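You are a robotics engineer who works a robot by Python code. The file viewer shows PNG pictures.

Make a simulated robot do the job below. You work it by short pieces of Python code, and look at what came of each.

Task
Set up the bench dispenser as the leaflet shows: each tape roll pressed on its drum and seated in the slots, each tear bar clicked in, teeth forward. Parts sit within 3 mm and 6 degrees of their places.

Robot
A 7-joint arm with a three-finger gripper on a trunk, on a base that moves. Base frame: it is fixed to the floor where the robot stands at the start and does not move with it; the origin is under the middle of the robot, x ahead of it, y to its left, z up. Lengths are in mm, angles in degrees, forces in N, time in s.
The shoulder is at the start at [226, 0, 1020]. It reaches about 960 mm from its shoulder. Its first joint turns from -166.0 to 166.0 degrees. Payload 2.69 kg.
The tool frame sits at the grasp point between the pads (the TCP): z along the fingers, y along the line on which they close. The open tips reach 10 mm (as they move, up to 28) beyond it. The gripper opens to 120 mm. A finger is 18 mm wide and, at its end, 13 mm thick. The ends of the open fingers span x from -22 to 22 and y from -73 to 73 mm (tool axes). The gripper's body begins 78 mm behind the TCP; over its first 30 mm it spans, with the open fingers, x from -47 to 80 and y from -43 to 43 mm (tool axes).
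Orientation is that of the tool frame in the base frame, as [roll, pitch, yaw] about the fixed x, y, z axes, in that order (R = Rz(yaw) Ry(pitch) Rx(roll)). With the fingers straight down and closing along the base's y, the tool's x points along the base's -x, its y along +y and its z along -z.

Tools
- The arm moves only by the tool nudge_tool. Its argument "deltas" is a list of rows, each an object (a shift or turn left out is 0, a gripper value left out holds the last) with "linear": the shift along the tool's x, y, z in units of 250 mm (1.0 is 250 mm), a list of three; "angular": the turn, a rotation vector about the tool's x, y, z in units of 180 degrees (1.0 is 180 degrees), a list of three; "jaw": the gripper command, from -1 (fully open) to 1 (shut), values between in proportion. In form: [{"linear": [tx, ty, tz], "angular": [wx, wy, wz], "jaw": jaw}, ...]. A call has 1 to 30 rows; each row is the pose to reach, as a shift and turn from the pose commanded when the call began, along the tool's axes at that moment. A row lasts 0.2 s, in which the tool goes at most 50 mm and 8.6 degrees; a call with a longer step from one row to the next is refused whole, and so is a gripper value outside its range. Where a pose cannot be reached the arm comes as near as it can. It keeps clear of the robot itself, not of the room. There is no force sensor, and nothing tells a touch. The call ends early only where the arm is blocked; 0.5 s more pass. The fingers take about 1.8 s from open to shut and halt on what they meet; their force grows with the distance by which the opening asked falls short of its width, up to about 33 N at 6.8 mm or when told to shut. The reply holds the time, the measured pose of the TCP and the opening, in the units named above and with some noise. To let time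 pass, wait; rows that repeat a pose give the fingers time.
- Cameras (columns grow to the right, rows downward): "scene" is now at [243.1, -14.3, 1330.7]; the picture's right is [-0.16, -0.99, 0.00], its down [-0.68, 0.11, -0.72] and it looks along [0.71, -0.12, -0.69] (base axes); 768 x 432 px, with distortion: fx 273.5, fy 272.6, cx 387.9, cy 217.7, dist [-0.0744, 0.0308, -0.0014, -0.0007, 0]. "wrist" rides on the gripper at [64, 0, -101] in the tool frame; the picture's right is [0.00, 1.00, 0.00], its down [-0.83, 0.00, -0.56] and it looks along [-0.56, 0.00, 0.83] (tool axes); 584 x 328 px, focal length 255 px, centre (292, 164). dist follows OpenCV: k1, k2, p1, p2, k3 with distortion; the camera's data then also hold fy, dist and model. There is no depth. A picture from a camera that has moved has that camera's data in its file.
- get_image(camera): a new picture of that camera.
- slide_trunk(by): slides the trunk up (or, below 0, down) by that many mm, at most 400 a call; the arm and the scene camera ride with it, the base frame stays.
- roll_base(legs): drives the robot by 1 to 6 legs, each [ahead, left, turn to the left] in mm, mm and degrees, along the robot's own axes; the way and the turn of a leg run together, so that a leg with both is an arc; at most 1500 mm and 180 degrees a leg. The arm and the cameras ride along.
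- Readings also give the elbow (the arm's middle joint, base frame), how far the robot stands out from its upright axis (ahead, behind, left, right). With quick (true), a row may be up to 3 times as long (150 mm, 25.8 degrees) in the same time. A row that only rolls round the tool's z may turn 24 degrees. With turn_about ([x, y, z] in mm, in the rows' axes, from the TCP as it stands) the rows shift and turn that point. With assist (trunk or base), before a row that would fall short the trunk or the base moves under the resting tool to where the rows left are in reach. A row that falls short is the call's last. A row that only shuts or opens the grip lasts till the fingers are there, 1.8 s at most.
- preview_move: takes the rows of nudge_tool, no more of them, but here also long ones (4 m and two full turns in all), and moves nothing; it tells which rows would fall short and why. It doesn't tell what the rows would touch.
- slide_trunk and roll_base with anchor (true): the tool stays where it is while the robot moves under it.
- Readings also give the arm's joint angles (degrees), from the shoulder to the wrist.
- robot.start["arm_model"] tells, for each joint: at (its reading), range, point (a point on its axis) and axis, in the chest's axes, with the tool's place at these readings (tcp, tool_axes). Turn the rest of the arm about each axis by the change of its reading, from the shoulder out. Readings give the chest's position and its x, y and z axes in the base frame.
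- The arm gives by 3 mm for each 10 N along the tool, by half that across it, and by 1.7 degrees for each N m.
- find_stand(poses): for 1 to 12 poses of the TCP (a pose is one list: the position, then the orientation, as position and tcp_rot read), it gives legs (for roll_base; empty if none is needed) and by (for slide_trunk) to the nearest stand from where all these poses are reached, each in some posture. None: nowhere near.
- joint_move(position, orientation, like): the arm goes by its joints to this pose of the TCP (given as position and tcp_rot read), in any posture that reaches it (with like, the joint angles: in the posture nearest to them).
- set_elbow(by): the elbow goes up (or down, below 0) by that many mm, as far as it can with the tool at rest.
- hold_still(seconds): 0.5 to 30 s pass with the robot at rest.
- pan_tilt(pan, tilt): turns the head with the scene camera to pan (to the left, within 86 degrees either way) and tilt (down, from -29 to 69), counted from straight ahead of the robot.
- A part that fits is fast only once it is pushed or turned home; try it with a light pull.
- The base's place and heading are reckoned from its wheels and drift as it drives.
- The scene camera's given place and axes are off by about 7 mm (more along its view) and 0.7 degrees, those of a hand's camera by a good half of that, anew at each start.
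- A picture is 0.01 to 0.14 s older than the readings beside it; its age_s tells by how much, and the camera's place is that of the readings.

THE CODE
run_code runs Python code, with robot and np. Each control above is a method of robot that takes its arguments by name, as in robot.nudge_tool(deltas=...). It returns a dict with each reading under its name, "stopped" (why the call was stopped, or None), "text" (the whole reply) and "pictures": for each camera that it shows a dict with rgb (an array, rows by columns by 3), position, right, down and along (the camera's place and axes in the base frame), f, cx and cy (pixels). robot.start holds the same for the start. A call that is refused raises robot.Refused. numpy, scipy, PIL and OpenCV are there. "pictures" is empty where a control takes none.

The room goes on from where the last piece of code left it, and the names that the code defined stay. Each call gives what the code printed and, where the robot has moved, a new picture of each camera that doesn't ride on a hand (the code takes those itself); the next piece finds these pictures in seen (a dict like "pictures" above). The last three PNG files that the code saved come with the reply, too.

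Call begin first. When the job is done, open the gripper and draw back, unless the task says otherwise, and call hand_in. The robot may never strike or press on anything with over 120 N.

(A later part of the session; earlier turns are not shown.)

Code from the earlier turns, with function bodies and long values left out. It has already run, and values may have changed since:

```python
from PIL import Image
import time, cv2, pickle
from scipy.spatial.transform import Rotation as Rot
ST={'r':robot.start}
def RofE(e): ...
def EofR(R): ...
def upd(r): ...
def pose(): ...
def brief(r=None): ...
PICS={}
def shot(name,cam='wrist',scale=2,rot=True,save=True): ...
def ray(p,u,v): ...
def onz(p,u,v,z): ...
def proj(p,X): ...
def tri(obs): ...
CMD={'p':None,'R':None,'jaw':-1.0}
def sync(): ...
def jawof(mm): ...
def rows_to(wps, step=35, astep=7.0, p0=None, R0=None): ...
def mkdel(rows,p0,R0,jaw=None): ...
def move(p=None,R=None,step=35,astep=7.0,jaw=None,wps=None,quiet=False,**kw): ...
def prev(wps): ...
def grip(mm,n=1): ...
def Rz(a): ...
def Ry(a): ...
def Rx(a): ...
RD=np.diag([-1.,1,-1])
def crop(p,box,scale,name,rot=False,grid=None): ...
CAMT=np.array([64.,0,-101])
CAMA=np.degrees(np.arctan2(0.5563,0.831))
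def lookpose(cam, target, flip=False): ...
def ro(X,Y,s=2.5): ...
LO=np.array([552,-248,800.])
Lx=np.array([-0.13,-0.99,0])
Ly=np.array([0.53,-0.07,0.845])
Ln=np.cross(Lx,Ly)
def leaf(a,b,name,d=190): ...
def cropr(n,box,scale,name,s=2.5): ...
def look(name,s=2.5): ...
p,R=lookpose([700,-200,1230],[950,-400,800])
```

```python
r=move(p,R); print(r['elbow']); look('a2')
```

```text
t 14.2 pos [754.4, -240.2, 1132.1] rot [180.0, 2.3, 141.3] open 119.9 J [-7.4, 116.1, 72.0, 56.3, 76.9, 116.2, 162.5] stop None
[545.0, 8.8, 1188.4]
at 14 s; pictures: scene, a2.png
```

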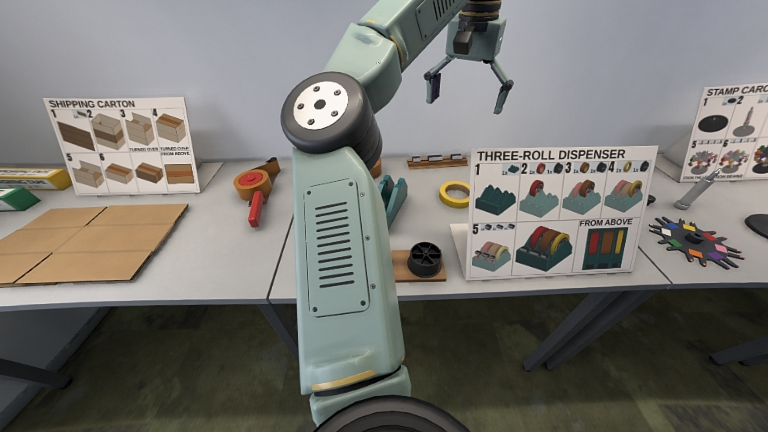

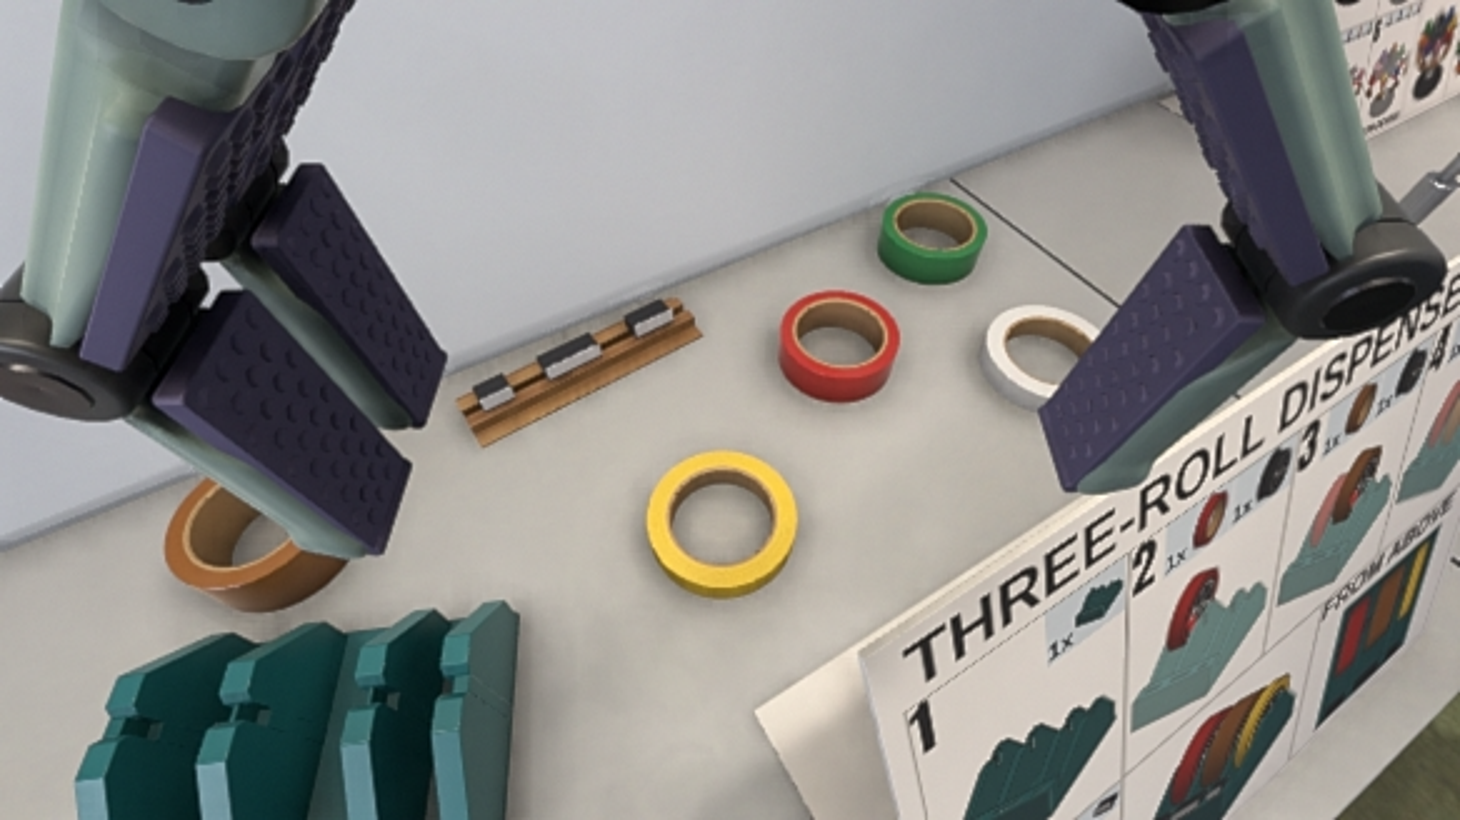

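```python
a2=PICS['a2'];a1=PICS['a1']
print('yellow',tri([('a2',*ro(722,518)),('a1',*ro(925,311)),('s1',457,191)]))
print('barS',tri([('a2',*ro(492,387)),('a1',*ro(824,160)),('s1',415.5,156)]))
print('barL',tri([('a2',*ro(568,350)),('a1',*ro(892,163)),('s1',434,155)]))
print('barM',tri([('a2',*ro(648,312)),('a1',*ro(970,166)),('s1',455.5,154)]))
print('holder FL',tri([('a2',*ro(483,447)),('a1',*ro(794,202)),('s1',408,168.5)]))
for n,(X,Y,z) in dict(red=(838,331,836),green=(933,223,836),white=(1050,345,824),wall1=(0,548,800),wall2=(1160,95,800),leafback=(755,712,800)).items():
    print(n,onz(a2,*ro(X,Y),z))
for n,(X,Y,z) in dict(edge1=(0,615,800),edge2=(1300,820,800),leg1=(555,735,0),leg2=(495,725,0)).items():
    print(n,onz(a1,*ro(X,Y),z))
print('leaftop',tri([('a2',*ro(862,652)),('a1',*ro(988,204)),('s1',470.5,147.5),('l1',*ro(319,103))]))
for u,v in [(316,379),(340,377),(527,366),(550,366),(268,303),(670,288)]: print(onz(PICS['s1'],u,v,0 if v>330 else 790))
```

```text
yellow (array([ 861.54, -321.48,  817.37]), [2.225749280805756, 6.82674112401162, 8.909058226034489])
barS (array([1064.69, -246.03,  824.28]), [2.3420366738851803, 0.2217907931104122, 2.5044377182006627])
barL (array([1064.25, -314.8 ,  821.48]), [2.197623295306995, 0.5372235982195628, 1.684102643891208])
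barM (array([1060.17, -393.8 ,  820.71]), [2.328796270512613, 0.26475611001617616, 2.255996293981434])
holder FL (array([1045.16, -216.82,  787.79]), [2.71192594267, 0.9242124724726615, 2.2643474058820985])
red [ 929.65 -495.94  836.  ]
green [ 974.37 -667.2   836.  ]
white [ 813.18 -634.05  824.  ]
wall1 [1174.06   96.22  800.  ]
wall2 [  989.21 -1140.28   800.  ]
leafback [ 752.71 -259.    800.  ]
edge1 [615.   325.97 800.  ]
edge2 [ 504.2  -468.28  800.  ]
leg1 [637.39 148.06   0.  ]
leg2 [652.65 254.34   0.  ]
leaftop (array([ 714.28, -259.12, 1048.19]), [3.52913802515397, 1.296031798422591, 5.648519064047127, 1.5255582609049223])
[644.63 241.56   0.  ]
[636.91 135.97   0.  ]
[ 536.19 -710.38    0.  ]
[ 516.18 -815.98    0.  ]
[576.3  196.78 790.  ]
[ 457.34 -718.54  790.  ]
at 14 s; pictures: none, as the robot has not moved
```

```python
from scipy.optimize import least_squares
AM=robot.start['arm_model']
q0=np.array(AM['at']);AP=np.array(AM['point']);AX=np.array(AM['axis']);AX/=np.linalg.norm(AX,axis=1)[:,None];RNG=np.array(AM['range'])
TCP0=np.array(AM['tcp']);TR0=np.array(AM['tool_axes']).T
def fk(q,full=False):
    R=np.eye(3);t=np.zeros(3);pts=[];axs=[]
    for i in range(7):
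        pts.append(R@AP[i]+t);axs.append(R@AX[i])
        Ri=Rot.from_rotvec(AX[i]*np.radians(q[i]-q0[i])).as_matrix()
        t=t+R@(AP[i]-Ri@AP[i]);R=R@Ri
    if full: return R@TCP0+t,R@TR0,np.array(pts),np.array(axs)
    return R@TCP0+t,R@TR0
def chest():
    r=ST['r']; return np.array(r['chest position']),np.array(r['chest axes']).T
c,C=chest(); p_,R_=fk(ST['r']['joint angles']); print(c+C@p_,EofR(C@R_),ST['r']['position'],ST['r']['tcp_rot'])
print(fk(np.zeros(7),True))
for i in range(5):
    r=upd(robot.hold_still(seconds=0.5)); p,R=pose()
    w=robot.get_image(camera='wrist')['pictures']['wrist']
    print(r['position'],r['tcp_rot'],w['position'],w['right']*100,w['along']*100,'|',R.T@(w['position']-p),R.T@w['right']*100,R.T@w['along']*100)
print(r.keys())
```

```text
[ 754.54 -240.79 1131.93] [179.94   2.28 141.24] [754.4, -240.2, 1132.1] [180.0, 2.3, 141.3]
(array([ 100.05,   -0.03, -955.45]), array([[-1.,  0.,  0.],
       [ 0.,  1.,  0.],
       [-0.,  0., -1.]]), array([[ 100.  ,    0.  ,  100.  ],
       [ 100.  ,    0.  ,    0.  ],
       [  99.99,    0.  , -107.98],
       [ 135.3 ,    0.  , -360.05],
       [ 100.04,    0.01, -475.25],
       [ 100.07,    0.02, -720.05],
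       [ 100.1 ,    0.02, -790.05]]), array([[ 0.,  0., -1.],
       [ 0., -1.,  0.],
       [ 0., -0., -1.],
       [ 0., -1.,  0.],
       [ 0.,  0., -1.],
       [-0., -1., -0.],
       [ 0.,  0., -1.]]))
[754.4, -240.1, 1132.4] [179.8, 2.5, 141.5] [ 699.1 -197.  1231.1] [61.93 78.51  0.27] [ 46.68 -36.53 -80.54] | [  65.74   -0.34 -101.67] [  0.39 100.     0.06] [-55.7    0.18  83.05]
[754.4, -240.2, 1132.4] [179.8, 2.5, 141.5] [ 699.1 -197.1 1231.1] [61.92 78.52  0.27] [ 46.7  -36.54 -80.52] | [  65.74   -0.34 -101.67] [  0.41 100.     0.06] [-55.73   0.19  83.03]
[754.4, -240.2, 1132.4] [179.8, 2.5, 141.5] [ 699.1 -197.1 1231.1] [61.91 78.52  0.26] [ 46.69 -36.55 -80.53] | [  65.74   -0.34 -101.67] [ 0.42 99.99  0.07] [-55.72   0.17  83.04]
[754.4, -240.2, 1132.4] [179.8, 2.5, 141.5] [ 699.1 -197.1 1231.1] [61.91 78.52  0.26] [ 46.69 -36.55 -80.52] | [  65.74   -0.34 -101.67] [ 0.42 99.99  0.07] [-55.72   0.17  83.03]
[754.4, -240.2, 1132.4] [179.8, 2.5, 141.5] [ 699.1 -197.1 1231.1] [61.91 78.52  0.26] [ 46.69 -36.55 -80.53] | [  65.74   -0.34 -101.67] [ 0.42 99.99  0.07] [-55.72   0.17  83.04]
dict_keys(['stopped', 'text', 'time_s', 'position', 'tcp_rot', 'opening', 'joint angles', 'elbow', 'trunk travel left (down, up)', 'robot x, y, heading', 'stands out', 'chest position', 'chest axes', 'head pan, tilt', 'pictures'])
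at 17 s; pictures: scene
```

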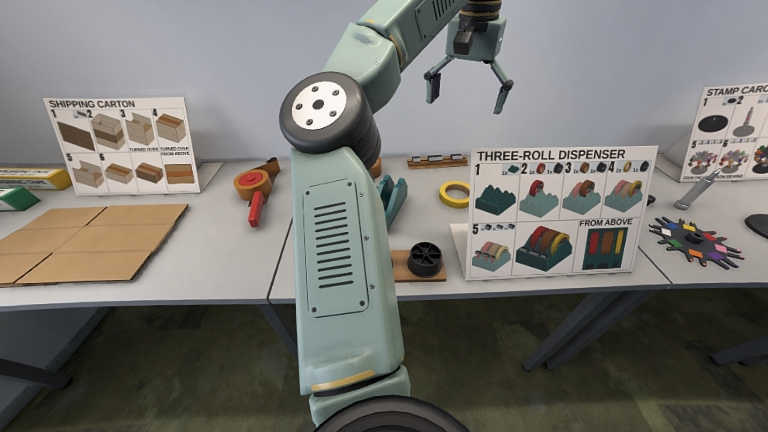

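```python
def ik(p,R,qs,c=None,w=0.02,margin=1.0):
    if c is None: c=chest()[0]
    p=np.array(p,float); qs=np.clip(np.array(qs,float),RNG[:,0]+margin+0.01,RNG[:,1]-margin-0.01)
    def f(q):
        pp,RR=fk(q)
        return np.r_[pp+c-p,np.degrees(Rot.from_matrix(R.T@RR).as_rotvec())*4,w*(q-qs)]
    s=least_squares(f,qs,bounds=(RNG[:,0]+margin,RNG[:,1]-margin),max_nfev=60)
    e=f(s.x); return s.x,np.linalg.norm(e[:3]),np.linalg.norm(e[3:6])/4
def shot(name,cam='wrist',scale=2,save=False,settle=True):
    if settle: upd(robot.hold_still(seconds=0.5))
    r=robot.get_image(camera=cam); p=dict(r['pictures'][cam])
    p['tcp'],p['R']=pose(); p['q']=np.array(ST['r']['joint angles']); p['chest']=chest(); p['open']=ST['r']['opening']
    p['cmd']=(CMD['p'].copy(),CMD['R'].copy()); p['base']=ST['r']['robot x, y, heading']
    p['given']={k:np.array(p[k]) for k in ('position','right','down','along')}
    PICS[name]=p
    return p
def rollpose(cam,target,roll):
    p,R=lookpose(cam,target)
    a=np.array(target,float)-cam; a/=np.linalg.norm(a)
    R=Rot.from_rotvec(a*np.radians(roll)).as_matrix()@R
    return np.array(cam,float)-R@CAMT,R
T=LO+200*Lx+140*Ly; print(T)
views=[]
q=np.array([10.0,114.3,80.3,88.0,89.8,100.5,89.7])
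for cam,roll,dt in [([430,-400,1130],0,0),([400,-300,1090],-30,0),([420,-350,1130],-70,0),([440,-420,1140],-110,0),([460,-450,1160],-150,0),([480,-450,1170],-180,0),([460,-520,1150],-220,0),([400,-520,1100],30,0),([430,-500,1130],65,0)]:
    p,R=rollpose(np.array(cam,float),T,roll)
    q,e1,e2=ik(p,R,q)
    print(roll,p,EofR(R),'clear',(p-LO)@Ln,q,round(e1,1),round(e2,1),fk(q,True)[2][[3,5]]+chest()[0])
    views.append((p,R))
```

```text
[ 600.2 -455.8  918.3]
0 [ 501.19 -423.34 1036.81] [-180.      6.43  161.85] clear 149.65503616399468 [  7.87 110.96  71.65  93.45  73.77 105.66  92.  ] 0.0 0.0 [[ 550.95  -79.07 1159.65]
 [ 476.17 -415.09 1270.73]]
-30 [ 476.05 -361.09 1020.85] [-154.41   16.51  167.79] clear 169.00245825757128 [-12.82  96.02  57.15 126.85  86.4   90.85  79.61] 0.0 0.0 [[ 580.17   49.68 1077.29]
 [ 438.63 -248.94 1224.4 ]]
-70 [ 490.35 -394.58 1044.21] [-137.68  -11.32 -157.63] clear 165.82722280807644 [-12.96  88.65  54.8  126.91  94.25  82.85  39.26] 0.0 0.0 [[ 584.12   52.31 1032.33]
 [ 461.65 -234.98 1214.84]]
-110 [ 509.61 -438.45 1044.55] [-134.77  -38.04 -110.08] clear 145.0816028020121 [  0.47  85.02  59.31 131.17 129.17  98.67 -22.12] 0.0 0.0 [[ 586.39  -33.73 1007.22]
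 [ 387.67 -285.1  1175.04]]
-150 [ 522.15 -454.07 1057.93] [-152.23  -57.4   -52.82] clear 140.01936471439925 [ 11.9  104.71  74.18 119.99 130.66 114.   -80.03] 0.0 0.0 [[ 557.77 -104.95 1121.23]
 [ 328.68 -380.58 1170.1 ]]
-180 [ 534.21 -452.62 1063.45] [180.   -59.35  -2.76] clear 133.04129921994323 [  17.92  119.59   86.34  107.39  113.58  114.   -112.6 ] 0.0 0.0 [[ 512.39 -129.91 1200.27]
 [ 331.89 -442.93 1183.39]]
-220 [ 521.15 -489.88 1051.76] [141.99 -54.67  92.06] clear 133.62941848070952 [  60.92  123.    146.     52.04   75.55  114.   -150.48] 45.8 7.9 [[ 363.64 -287.84 1192.04]
 [ 394.63 -645.21 1145.49]]
30 [ 484.04 -491.47 1019.87] [157.38  10.41 172.79] clear 147.4737809562371 [  64.    110.16  146.      3.     66.11  114.   -171.  ] 135.5 56.6 [[ 361.27 -321.9  1117.09]
 [ 516.16 -618.57 1254.35]]
65 [ 502.3  -478.41 1037.24] [143.74 -11.74 144.27] clear 142.90803736098576 [  66.91  107.77  146.      3.     70.98  114.   -171.  ] 114.6 25.9 [[ 346.2  -331.77 1102.52]
 [ 487.92 -640.93 1225.72]]
at 17 s; pictures: none, as the robot has not moved
```

```python
move([520,-330,1130],Rz(-20)@RD)
for k,i in enumerate([7,8,0,1,2,3,4]):
    r=move(*views[i]); shot('k%d'%k)
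    if r['stopped']: break
def sheet(names,cols,name,s=1.0):
    ims=[Image.fromarray(PICS[n]['rgb']).rotate(180).resize((int(584*s),int(328*s))) for n in names]
    w,h=ims[0].size; S=Image.new('RGB',(w*cols,h*((len(ims)+cols-1)//cols)))
    for i,im in enumerate(ims): S.paste(im,((i%cols)*w,(i//cols)*h))
    S.save(name+'.png')
sheet(['k%d'%k for k in range(7)],3,'c1',0.8)
```

```text
t 18.8 pos [522.0, -331.8, 1128.8] rot [179.8, 0.1, 159.9] open 119.9 J [-6.8, 122.5, 67.1, 89.7, 55.7, 109.4, 104.4] stop None
t 20.4 pos [485.2, -488.6, 1019.2] rot [156.9, 10.3, 172.9] open 119.9 J [36.9, 120.4, 103.1, 64.1, 67.3, 115.9, 89.2] stop None
!! time_s: 21.7
position: [489.0, -485.2, 1023.4]
tcp_rot: [153.3, 5.7, 164.8]
opening: 119.9
joint angles: [40.0, 123.7, 112.1, 60.9, 61.5, 115.0, 102.2]
elbow: [440.3, -224.8, 1210.8]
out of reach, approached as far as the arm can: row 2 (row 2: joint 2, 6 at its end (1 is at the shoulder); short by 3.0 mm and 3.0 degrees)
joints allow a turn about the tool's z of: [70.0, -270.0]
trunk travel left (down, up): [-597.0, 16.0]
robot x, y, heading: [0.4, 0.3, 0.0]
stands out: [527.0, 306.0, 306.0, 634.0]
chest position: [125.6, 0.1, 1020.3]
chest axes: [[1.0, 0.0, 0.0001], [0.0, 1.0, 0.0], [-0.0001, 0.0, 1.0]]
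head pan, tilt: [-9.4, 43.7]
t 23.4 pos [503.5, -425.8, 1037.8] rot [-179.9, 6.4, 162.0] open 119.9 J [6.5, 117.4, 77.3, 92.4, 68.2, 99.6, 94.6] stop None
t 25.0 pos [476.8, -364.5, 1021.4] rot [-154.5, 16.9, 168.4] open 119.9 J [-16.7, 104.5, 61.2, 126.1, 82.2, 82.0, 79.9] stop None
t 27.4 pos [490.0, -396.5, 1042.8] rot [-138.0, -11.0, -157.2] open 119.9 J [-18.6, 98.8, 60.7, 126.8, 89.1, 71.4, 38.2] stop None
t 29.9 pos [508.9, -441.7, 1045.1] rot [-135.0, -38.0, -109.5] open 119.9 J [-8.0, 104.2, 68.9, 130.6, 119.9, 81.4, -34.7] stop None
t 32.3 pos [522.9, -460.1, 1057.8] rot [-152.5, -57.3, -52.3] open 119.9 J [11.5, 108.9, 77.1, 119.0, 127.3, 110.3, -83.2] stop None
at 33 s; pictures: scene, c1.png
```

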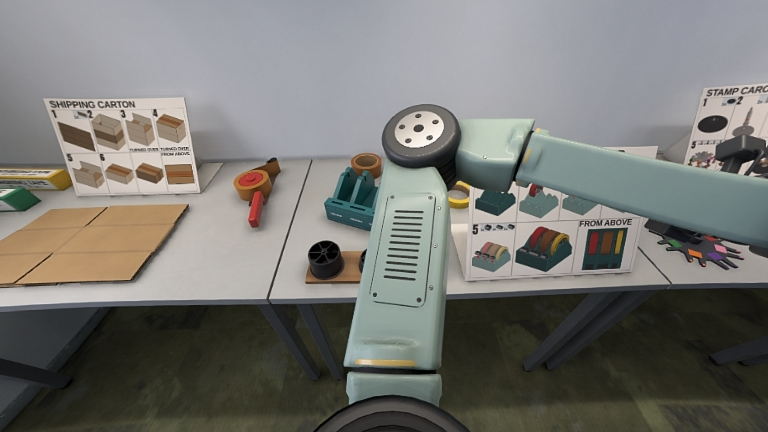

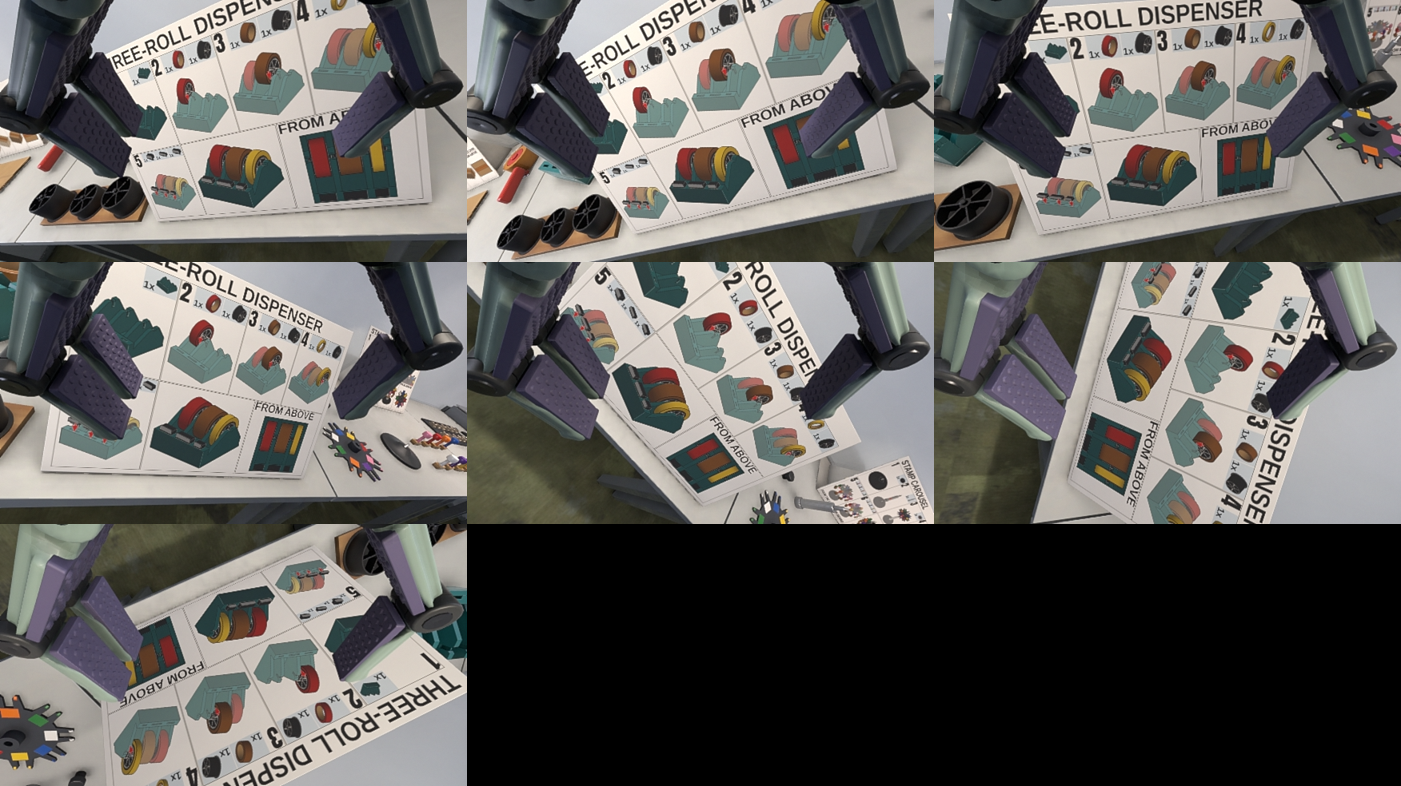

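```python
KN=['k%d'%k for k in range(7)]
for n in KN:
    p=PICS[n]; R=p['R']; g=p['given']
    print(n,p['tcp']-p['cmd'][0],np.degrees(Rot.from_matrix(p['cmd'][1].T@R).as_rotvec()),'| cam in tool',R.T@(g['position']-p['tcp']),R.T@g['right']*100,R.T@g['along']*100, '| cam in cmd',p['cmd'][1].T@(g['position']-p['cmd'][0]))
# finger mask (open)
FM=np.zeros((820,1460),np.uint8)
cv2.fillPoly(FM,[np.array([(0,0),(375,0),(305,150),(345,150),(465,350),(440,440),(425,470),(400,570),(290,560),(110,435),(0,420)]),np.array([(1100,0),(1460,0),(1460,340),(1300,355),(1150,505),(1055,505),(1025,410),(1175,215),(1190,190)])],255)
FM=cv2.resize(FM,(584,328))[::-1,::-1]>0
Lx/=np.linalg.norm(Lx); Ly-=Lx*(Lx@Ly); Ly/=np.linalg.norm(Ly); Ln=np.cross(Lx,Ly)
SC=1.5
aa,bb=np.meshgrid(np.arange(-20,420,1/SC),np.arange(320,-20,-1/SC))
GR=LO+aa[...,None]*Lx+bb[...,None]*Ly
def rectify(p):
    uv=proj(p,GR.reshape(-1,3)).reshape(aa.shape+(2,)).astype(np.float32)
    g=cv2.cvtColor(p['rgb'],cv2.COLOR_RGB2GRAY)
    im=cv2.remap(g,uv[...,0],uv[...,1],cv2.INTER_CUBIC)
    m=cv2.remap((~FM).astype(np.uint8)*255,uv[...,0],uv[...,1],cv2.INTER_NEAREST)
    return im,m,uv
ALLN=KN+['l1','l2','l3','l4']
RE={n:rectify(PICS[n]) for n in ALLN}
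ref='k2'
from scipy.ndimage import map_coordinates
mask=cv2.erode(RE[ref][1],np.ones((31,31),np.uint8)); mask[(aa<10)|(aa>385)|(bb<10)|(bb>285)]=0
pts=cv2.goodFeaturesToTrack(RE[ref][0],200,0.03,14,mask=mask,blockSize=7)[:,0].round().astype(int)
OBS=[]
h=12;S=16
for n in ALLN:
    im,m,uv=RE[n];cnt=0
    for i,(x,y) in enumerate(pts):
        if min(x,y)<h+S+1 or x>im.shape[1]-h-S-2 or y>im.shape[0]-h-S-2: continue
        t=RE[ref][0][y-h:y+h+1,x-h:x+h+1]
        c=cv2.matchTemplate(im[y-h-S:y+h+S+1,x-h-S:x+h+S+1],t,cv2.TM_CCOEFF_NORMED)
        _,mx,_,(px,py)=cv2.minMaxLoc(c)
        if mx<0.88 or min(px,py)<1 or max(px,py)>2*S-1: continue
        if m[y+py-S-h:y+py-S+h,x+px-S-h:x+px-S+h].min()==0: continue
        dx=0.5*(c[py,px-1]-c[py,px+1])/(c[py,px-1]-2*mx+c[py,px+1]);dy=0.5*(c[py-1,px]-c[py+1,px])/(c[py-1,px]-2*mx+c[py+1,px])
        X,Y=x+px-S+dx,y+py-S+dy
        OBS.append((n,i,map_coordinates(uv[...,0],[[Y],[X]],order=1)[0],map_coordinates(uv[...,1],[[Y],[X]],order=1)[0]));cnt+=1
    print(n,cnt)
```

```text
k0 [ 1.46  2.87 -0.57] [ 0.    0.05 -0.09] | cam in tool [  64.13   -1.08 -101.74] [  0.58 100.    -0.15] [-55.61   0.45  83.1 ] | cam in cmd [ 63.07   1.33 -99.93]
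k1 [ 0.1 -0.1 -0.1] [-0.01 -0.04 -0.13] | cam in tool [  63.17   -1.29 -100.77] [  0.25 100.    -0.04] [-55.68   0.17  83.06] | cam in cmd [  63.13   -1.57 -100.65]
k2 [ 2.41 -2.66  0.59] [-0.22  0.13 -0.15] | cam in tool [  65.23   -0.58 -101.98] [  0.41 100.     0.  ] [-55.64   0.22  83.09] | cam in cmd [  61.82   -2.92 -102.36]
k3 [ 0.85 -3.61  0.75] [-0.5  -0.16 -0.36] | cam in tool [  65.56   -0.31 -100.16] [  0.3  100.01  -0.06] [-55.72   0.22  83.04] | cam in cmd [ 64.09  -4.74 -98.76]
k4 [-0.45 -2.02 -0.91] [-0.15 -0.38 -0.1 ] | cam in tool [  65.66   -0.42 -101.88] [  0.35 100.    -0.14] [-55.65   0.31  83.08] | cam in cmd [ 67.32  -1.3  -99.47]
k5 [-1.01 -3.25  0.55] [ 0.16 -0.3  -0.24] | cam in tool [  64.38   -0.41 -101.27] [  0.38 100.     0.03] [-55.48   0.18  83.2 ] | cam in cmd [ 67.93   0.66 -99.65]
k6 [ 0.55 -6.03 -0.13] [ 0.12 -0.14 -0.06] | cam in tool [  63.1    -1.6  -101.18] [  0.46 100.    -0.18] [-55.54   0.42  83.16] | cam in cmd [ 66.     3.42 -98.63]
k0 121
k1 128
k2 176
k3 135
k4 110
k5 111
k6 126
l1 134
l2 60
l3 63
l4 77
at 33 s; pictures: none, as the robot has not moved
```

```python
from scipy.sparse import lil_matrix
def camR(g): 
    M=np.stack([g['right'],g['down'],g['along']],1); U,_,V=np.linalg.svd(M); return U@V
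for n in ALLN:
    if 'given' not in PICS[n]: PICS[n]['given']={k:np.array(PICS[n][k]) for k in ('position','right','down','along')}
ni={n:i for i,n in enumerate(ALLN)}
oi=np.array([ni[o[0]] for o in OBS]);op=np.array([o[1] for o in OBS]);ouv=np.array([o[2:] for o in OBS])
P0=GR[pts[:,1],pts[:,0]]
C0=np.array([PICS[n]['given']['position'] for n in ALLN]);R0s=np.array([camR(PICS[n]['given']) for n in ALLN])
NV=len(ALLN);NP=len(pts)
def unpack(x):
    C=C0+x[:NV*3].reshape(-1,3); Rs=R0s@Rot.from_rotvec(x[NV*3:NV*6].reshape(-1,3)/300).as_matrix()
    ab=x[NV*6:NV*6+2*NP].reshape(-1,2); P=P0+ab[:,:1]*Lx+ab[:,1:]*Ly
    return C,Rs,P,x[-4:]
def res(x,fix):
    C,Rs,P,k=unpack(x)
    c=np.einsum('nji,nj->ni',Rs[oi],P[op]-C[oi]); xy=c[:,:2]/c[:,2:]
    xy=xy*(1+k[3]/100*(xy**2).sum(1,keepdims=True))
    uv=xy*(254.8+k[0])+[292+k[1],164+k[2]]
    return np.r_[(uv-ouv).ravel(),x[NV*6:-4]*0.01,k*fix]
sol=least_squares(res,np.zeros(NV*6+2*NP+4),args=(0.01,),loss='soft_l1',f_scale=0.3,max_nfev=30)
e=res(sol.x,0)[:2*len(OBS)]; print('rms',e.std(),np.median(abs(e)),'intr',sol.x[-4:])
Cv,Rv,Pv,kk=unpack(sol.x)
def handeye(Ts,idx,label):
    def f(x):
        Rw=Rot.from_rotvec(x[:3]/300).as_matrix(); Rx_=Rot.from_rotvec(x[9:12]/300).as_matrix()
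        out=[]
        for (p,R),i in zip(Ts,idx):
            Cw=T+(1+x[12]/300)*Rw@(Cv[i]-T)+x[3:6]
            out+=list(p+R@(CAMT+x[6:9])-Cw)+list(Rot.from_matrix((R@RCT@Rx_).T@Rw@Rv[i]).as_rotvec()*300)
        return np.array(out)
    s=least_squares(f,np.zeros(13)); e=f(s.x).reshape(-1,6)
    cov=np.linalg.inv(s.jac.T@s.jac)*(e**2).sum()/(e.size-13)
    print(label,'pos rms',e[:,:3].std().round(2),'ang rms deg',np.degrees(e[:,3:].std()/300).round(3),'dcam',s.x[6:9],'+-',np.sqrt(np.diag(cov))[6:9],'drot',np.degrees(s.x[9:12]/300),'scale',s.x[12]/300)
    return s.x,e
s_,c_=np.sin(np.radians(CAMA)),np.cos(np.radians(CAMA))
RCT=np.array([[0,1,0],[-c_,0,-s_],[-s_,0,c_]]).T
idx=[ni[n] for n in KN]
xa,ea=handeye([(PICS[n]['tcp'],PICS[n]['R']) for n in KN],idx,'tcp')
def g2t(g):
    R=camR(g)@RCT.T; return g['position']-R@CAMT,R
xb,eb=handeye([g2t(PICS[n]['given']) for n in KN],idx,'given')
xb2,eb2=handeye([g2t(PICS[n]['given']) for n in ALLN],range(NV),'given all')
def fkt(p):
    c,C=p['chest']; a,b=fk(p['q']); return c+C@a,C@b
xc,ec=handeye([fkt(PICS[n]) for n in KN],idx,'fk')
xd,ed=handeye([PICS[n]['cmd'] for n in KN[2:]],idx[2:],'cmd')
print(ea);print(eb2)
```

```text
rms 0.978475243329601 0.044859369199969024 intr [-0.2  -0.42 -0.58 -0.11]
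tcp pos rms 0.43 ang rms deg 0.041 dcam [-6.7  -0.91 11.29] +- [2.16 0.18 3.18] drot [ 0.05  0.49 -0.36] scale 0.017799754973539507
given pos rms 0.33 ang rms deg 0.052 dcam [-5.13  0.03  8.9 ] +- [1.9  0.16 2.8 ] drot [ 0.03  0.31 -0.48] scale 0.032296075965731585
given all pos rms 0.48 ang rms deg 0.046 dcam [-4.35 -0.03  7.71] +- [0.4  0.17 0.6 ] drot [ 0.02  0.31 -0.39] scale 0.037451907519580045
fk pos rms 0.38 ang rms deg 0.057 dcam [-2.6   0.17  5.61] +- [2.14 0.18 3.15] drot [ 0.05  0.43 -0.46] scale 0.03842256772321823
cmd pos rms 0.4 ang rms deg 0.076 dcam [-8.19  1.77 12.18] +- [3.27 0.36 4.98] drot [0.19 0.43 0.86] scale 0.019894766697815727
[[ 0.17 -0.32 -0.48 -0.33  0.09 -0.01]
 [-0.42  0.47  0.75 -0.22  0.01  0.17]
 [ 0.04 -0.34 -0.84  0.72 -0.2  -0.2 ]
 [-0.22  0.2   0.73 -0.07  0.03  0.08]
 [ 0.43  0.02 -0.67 -0.3  -0.01 -0.05]
 [ 0.03  0.39  0.42  0.25  0.11  0.05]
 [-0.03 -0.42  0.09 -0.06 -0.03 -0.04]]
[[ 0.21 -0.64  0.07 -0.15 -0.46  0.31]
 [ 0.66  0.08  0.45  0.12  0.26 -0.15]
 [-0.67  0.05  0.13  0.54 -0.13  0.02]
 [-0.31 -0.03 -0.39 -0.23  0.14  0.05]
 [-0.54 -0.22  0.01 -0.2  -0.54 -0.14]
 [-0.22 -0.05  0.58  0.17  0.26  0.25]
 [ 0.09  0.37 -0.57  0.11 -0.1  -0.01]
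 [-0.3   0.87 -0.77 -0.    0.27  0.15]
 [ 0.72 -0.72  0.93 -0.18  0.01 -0.24]
 [-0.13 -0.38  0.13 -0.15 -0.22 -0.07]
 [ 0.48  0.67 -0.57 -0.02  0.5  -0.16]]
at 33 s; pictures: none, as the robot has not moved
```

```python
SCL=xb2[12]
def handeye2(Ts,idx,label):
    def f(x):
        Rw=Rot.from_rotvec(x[:3]/300).as_matrix(); Rx_=Rot.from_rotvec(x[9:12]/300).as_matrix()
        out=[]
        for (p,R),i in zip(Ts,idx):
            Cw=T+(1+SCL/300)*Rw@(Cv[i]-T)+x[3:6]
            out+=list(p+R@(CAMT+x[6:9])-Cw)+list(Rot.from_matrix((R@RCT@Rx_).T@Rw@Rv[i]).as_rotvec()*300)
        return np.array(out)
    s=least_squares(f,np.zeros(12)); e=f(s.x).reshape(-1,6)
    print(label,'pos rms',e[:,:3].std().round(2),'ang rms deg',np.degrees(e[:,3:].std()/300).round(3),'dcam',s.x[6:9],'drot',np.degrees(s.x[9:12]/300),'world',s.x[:6])
    return s.x,e
def avgT(Ts):
    return np.mean([t[0] for t in Ts],0),Rot.from_matrix([t[1] for t in Ts]).mean().as_matrix()
A=[(PICS[n]['tcp'],PICS[n]['R']) for n in KN];B=[g2t(PICS[n]['given']) for n in KN];F=[fkt(PICS[n]) for n in KN]
xA,eA=handeye2(A,idx,'tcp');xB,eB=handeye2(B,idx,'given');xF,eF=handeye2(F,idx,'fk')
xM,eM=handeye2([avgT(t) for t in zip(A,B,F)],idx,'avg3'); xM2,_=handeye2([avgT(t) for t in zip(A,B)],idx,'avg2')
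for a,b,f_ in zip(A,B,F): print(a[1].T@(b[0]-a[0]),a[1].T@(f_[0]-a[0]),np.degrees(Rot.from_matrix(a[1].T@b[1]).as_rotvec()),np.degrees(Rot.from_matrix(a[1].T@f_[1]).as_rotvec()))
```

```text
tcp pos rms 0.45 ang rms deg 0.041 dcam [-3.77 -0.91  6.96] drot [ 0.05  0.48 -0.37] world [ -3.   -11.65   1.23  10.2   -0.76 -14.25]
given pos rms 0.33 ang rms deg 0.052 dcam [-4.36  0.03  7.77] drot [ 0.03  0.3  -0.48] world [ -4.04 -11.71   2.31  10.36  -0.75 -14.82]
fk pos rms 0.38 ang rms deg 0.057 dcam [-2.74  0.17  5.82] drot [ 0.05  0.43 -0.46] world [ -3.17 -11.65   1.47   8.78  -0.65 -13.59]
avg3 pos rms 0.2 ang rms deg 0.034 dcam [-3.62 -0.23  6.85] drot [ 0.05  0.41 -0.43] world [ -3.4  -11.67   1.67   9.78  -0.72 -14.22]
avg2 pos rms 0.27 ang rms deg 0.039 dcam [-4.06 -0.44  7.36] drot [ 0.04  0.39 -0.42] world [ -3.52 -11.68   1.77  10.28  -0.75 -14.54]
[ 0.15 -0.55 -0.73] [-0.04 -0.11  0.54] [-0.09  0.01 -0.33] [-0.21 -0.04 -0.1 ]
[-0.89 -1.09  0.19] [ 0.1  -1.96  1.14] [-0.02 -0.04 -0.14] [-0.05  0.06  0.07]
[ 1.22 -0.33 -0.99] [-0.01 -0.8   0.04] [ 0.   -0.01 -0.23] [0.04 0.08 0.03]
[ 1.46 -0.05  0.77] [-0.27 -2.17  0.99] [-0.04 -0.06 -0.17] [ 0.01 -0.07  0.1 ]
[ 1.62 -0.05 -0.91] [ 0.97 -0.81 -1.12] [-0.08 -0.02 -0.2 ] [-0.02 -0.12 -0.02]
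[ 0.57 -0.2  -0.15] [0.2  0.67 0.43] [ 0.02  0.11 -0.22] [-0.13  0.06 -0.05]
[-0.79 -1.12 -0.11] [-0.91 -0.94 -0.77] [-0.11  0.06 -0.26] [-0.07  0.01 -0.02]
at 33 s; pictures: none, as the robot has not moved
```

```python
CT=CAMT+xM[6:9]; RC=RCT@Rot.from_rotvec(xM[9:12]/300).as_matrix()
def calib(p):
    if 'tcp' in p:
        Ts=[(p['tcp'],p['R']),g2t(p['given']),fkt(p)]
        p['dev']=Ts[2][0]-(Ts[0][0]+Ts[1][0])/2
        if np.linalg.norm(p['dev'])>4: print('fk dev',p['dev']); Ts=Ts[:2]
    else: Ts=[g2t(p['given'])]
    t,R=avgT(Ts); p['T']=(t,R)
    M=R@RC
    p.update(position=t+R@CT,right=M[:,0],down=M[:,1],along=M[:,2],f=254.55,cx=291.58,cy=163.42)
    return p
_shot=shot
def shot(name,settle=True): return calib(_shot(name,settle=settle))
for n in ['a1','a2']:
    PICS[n]['given']={k:np.array(PICS[n][k]) for k in ('position','right','down','along')}
for n in ALLN+['a1','a2']: calib(PICS[n])
def look(name,s=2.5,rot=True):
    p=shot(name); crop(name,(0,0,584,328),s,name,rot=rot); print(name,'T',p['T'][0],EofR(p['T'][1]),'open',p['open']); return p
def resync():
    p=shot('_'); CMD['p'],CMD['R']=p['T'][0].copy(),p['T'][1].copy(); return p
resync()
move(wps=[views[3],views[2],views[1],([480,-250,1080],RD)])
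resync()
move([560,-100,1030],Rz(-8)@RD@Ry(10)); look('b1')
move([700,-20,1030],Rz(-28)@RD); look('b2')
```

```text
t 39.5 pos [475.8, -247.7, 1082.4] rot [179.9, 0.2, -179.8] open 119.9 J [-21.6, 116.3, 58.0, 112.3, 52.3, 105.9, 76.0] stop None
t 41.6 pos [563.6, -101.6, 1026.9] rot [-179.7, -10.1, 171.6] open 119.9 J [-44.7, 107.4, 63.7, 112.2, 52.8, 109.6, 109.6] stop None
b1 T [ 562.15 -101.68 1027.55] [180.   -10.18 171.83] open 119.9
t 43.5 pos [703.0, -19.7, 1029.3] rot [-179.7, -0.3, 151.6] open 119.9 J [-48.1, 106.9, 68.5, 95.3, 69.7, 108.9, 154.6] stop None
b2 T [ 701.94  -20.43 1029.96] [-179.85   -0.05  151.75] open 119.9
at 44 s; pictures: scene, b1.png, b2.png
```

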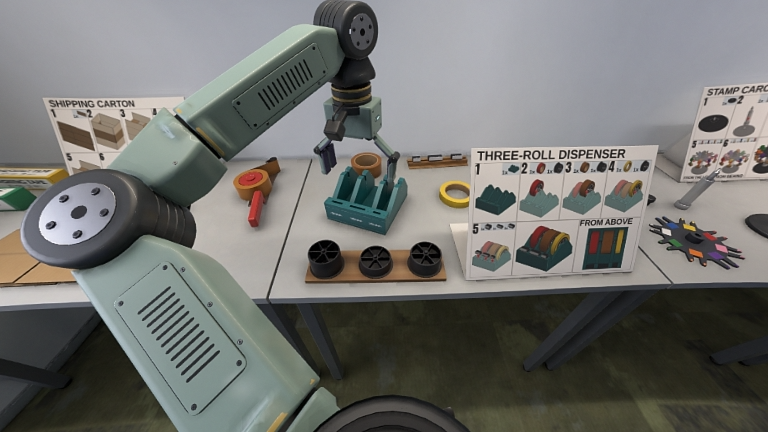

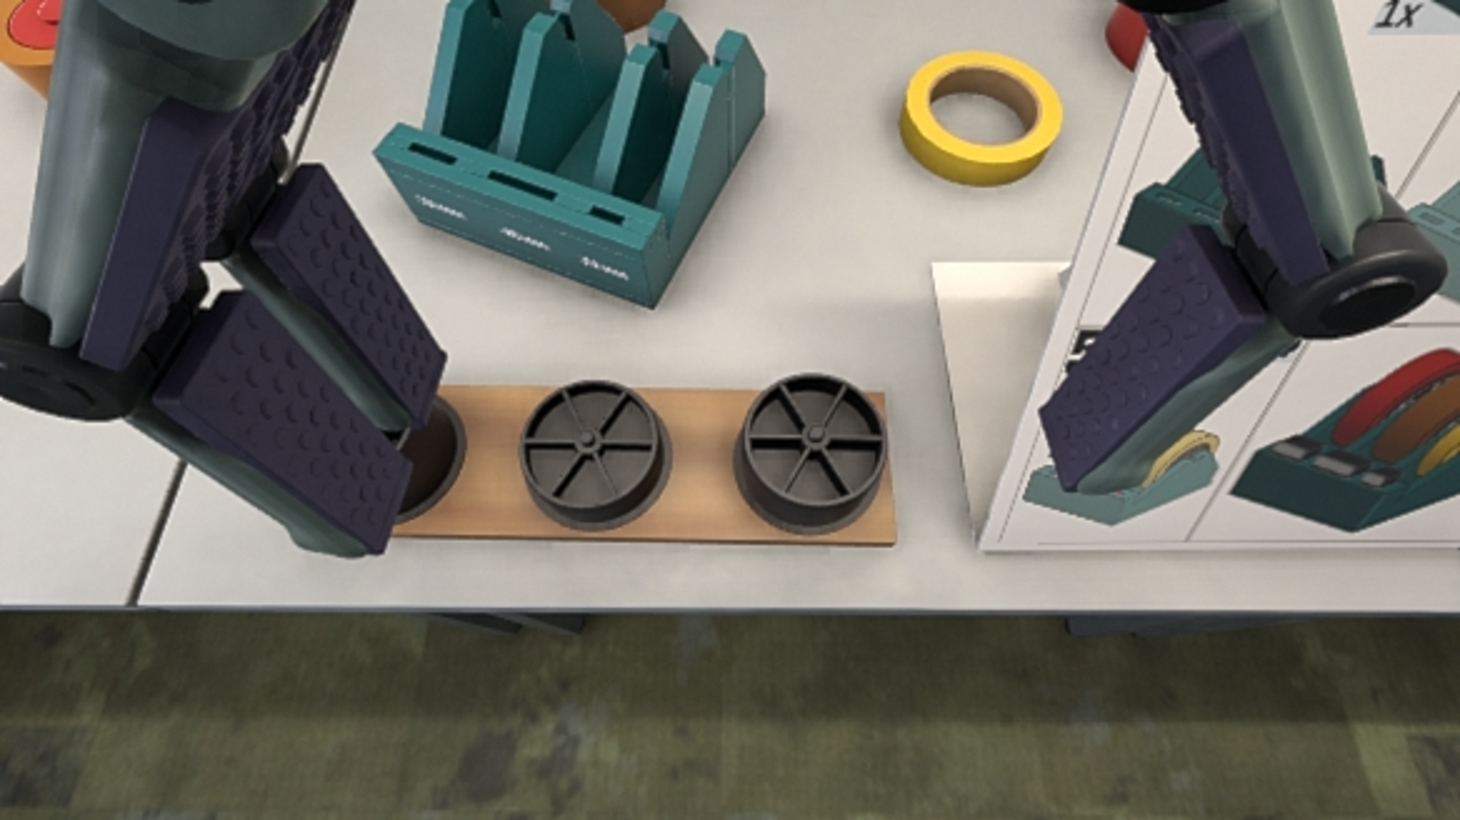

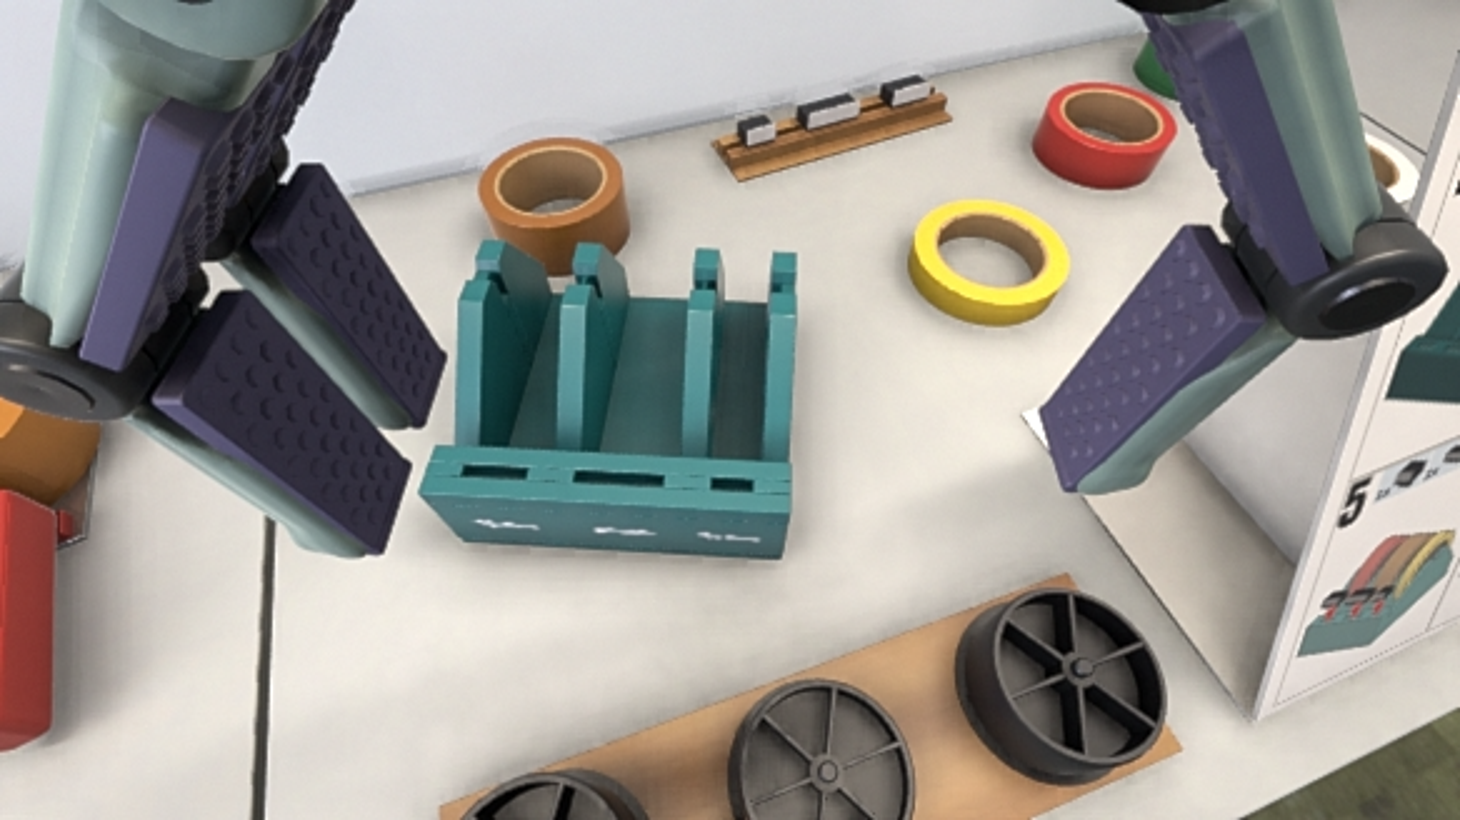

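```python
prev([([850,-160,1030],Rz(62)@RD),([860,-130,960],Rz(62)@RD)])
move(wps=[([800,-60,1030],Rz(10)@RD),([870,-150,1030],Rz(62)@RD)]); look('b3')
move([870,-130,965],Rz(62)@RD); look('b4')
move([800,-50,960],Rz(-10)@RD); look('b5')
print(ST['r']['elbow'])
```

```text
every row is in reach
t 47.4 pos [873.0, -151.2, 1030.4] rot [179.8, 0.0, -118.3] open 119.9 J [-5.3, 111.3, 90.4, 34.4, 77.3, 107.4, 87.2] stop None
b3 T [ 873.06 -150.48 1029.68] [ 179.8     0.03 -118.18] open 119.9
t 48.7 pos [875.0, -132.0, 963.6] rot [179.8, 0.1, -118.3] open 119.9 J [-13.4, 106.6, 90.2, 47.9, 77.4, 101.1, 82.5] stop None
b4 T [ 875.31 -131.86  964.28] [ 179.78    0.03 -118.2 ] open 119.9
t 51.7 pos [803.3, -50.9, 959.1] rot [-180.0, 0.1, 170.0] open 119.9 J [-35.3, 105.2, 82.2, 77.7, 76.7, 100.5, 145.3] stop None
b5 T [803.47 -51.97 958.22] [179.93  -0.44 169.96] open 119.9
[532.8, 166.9, 1118.4]
at 52 s; pictures: scene, b3.png, b4.png, b5.png
```

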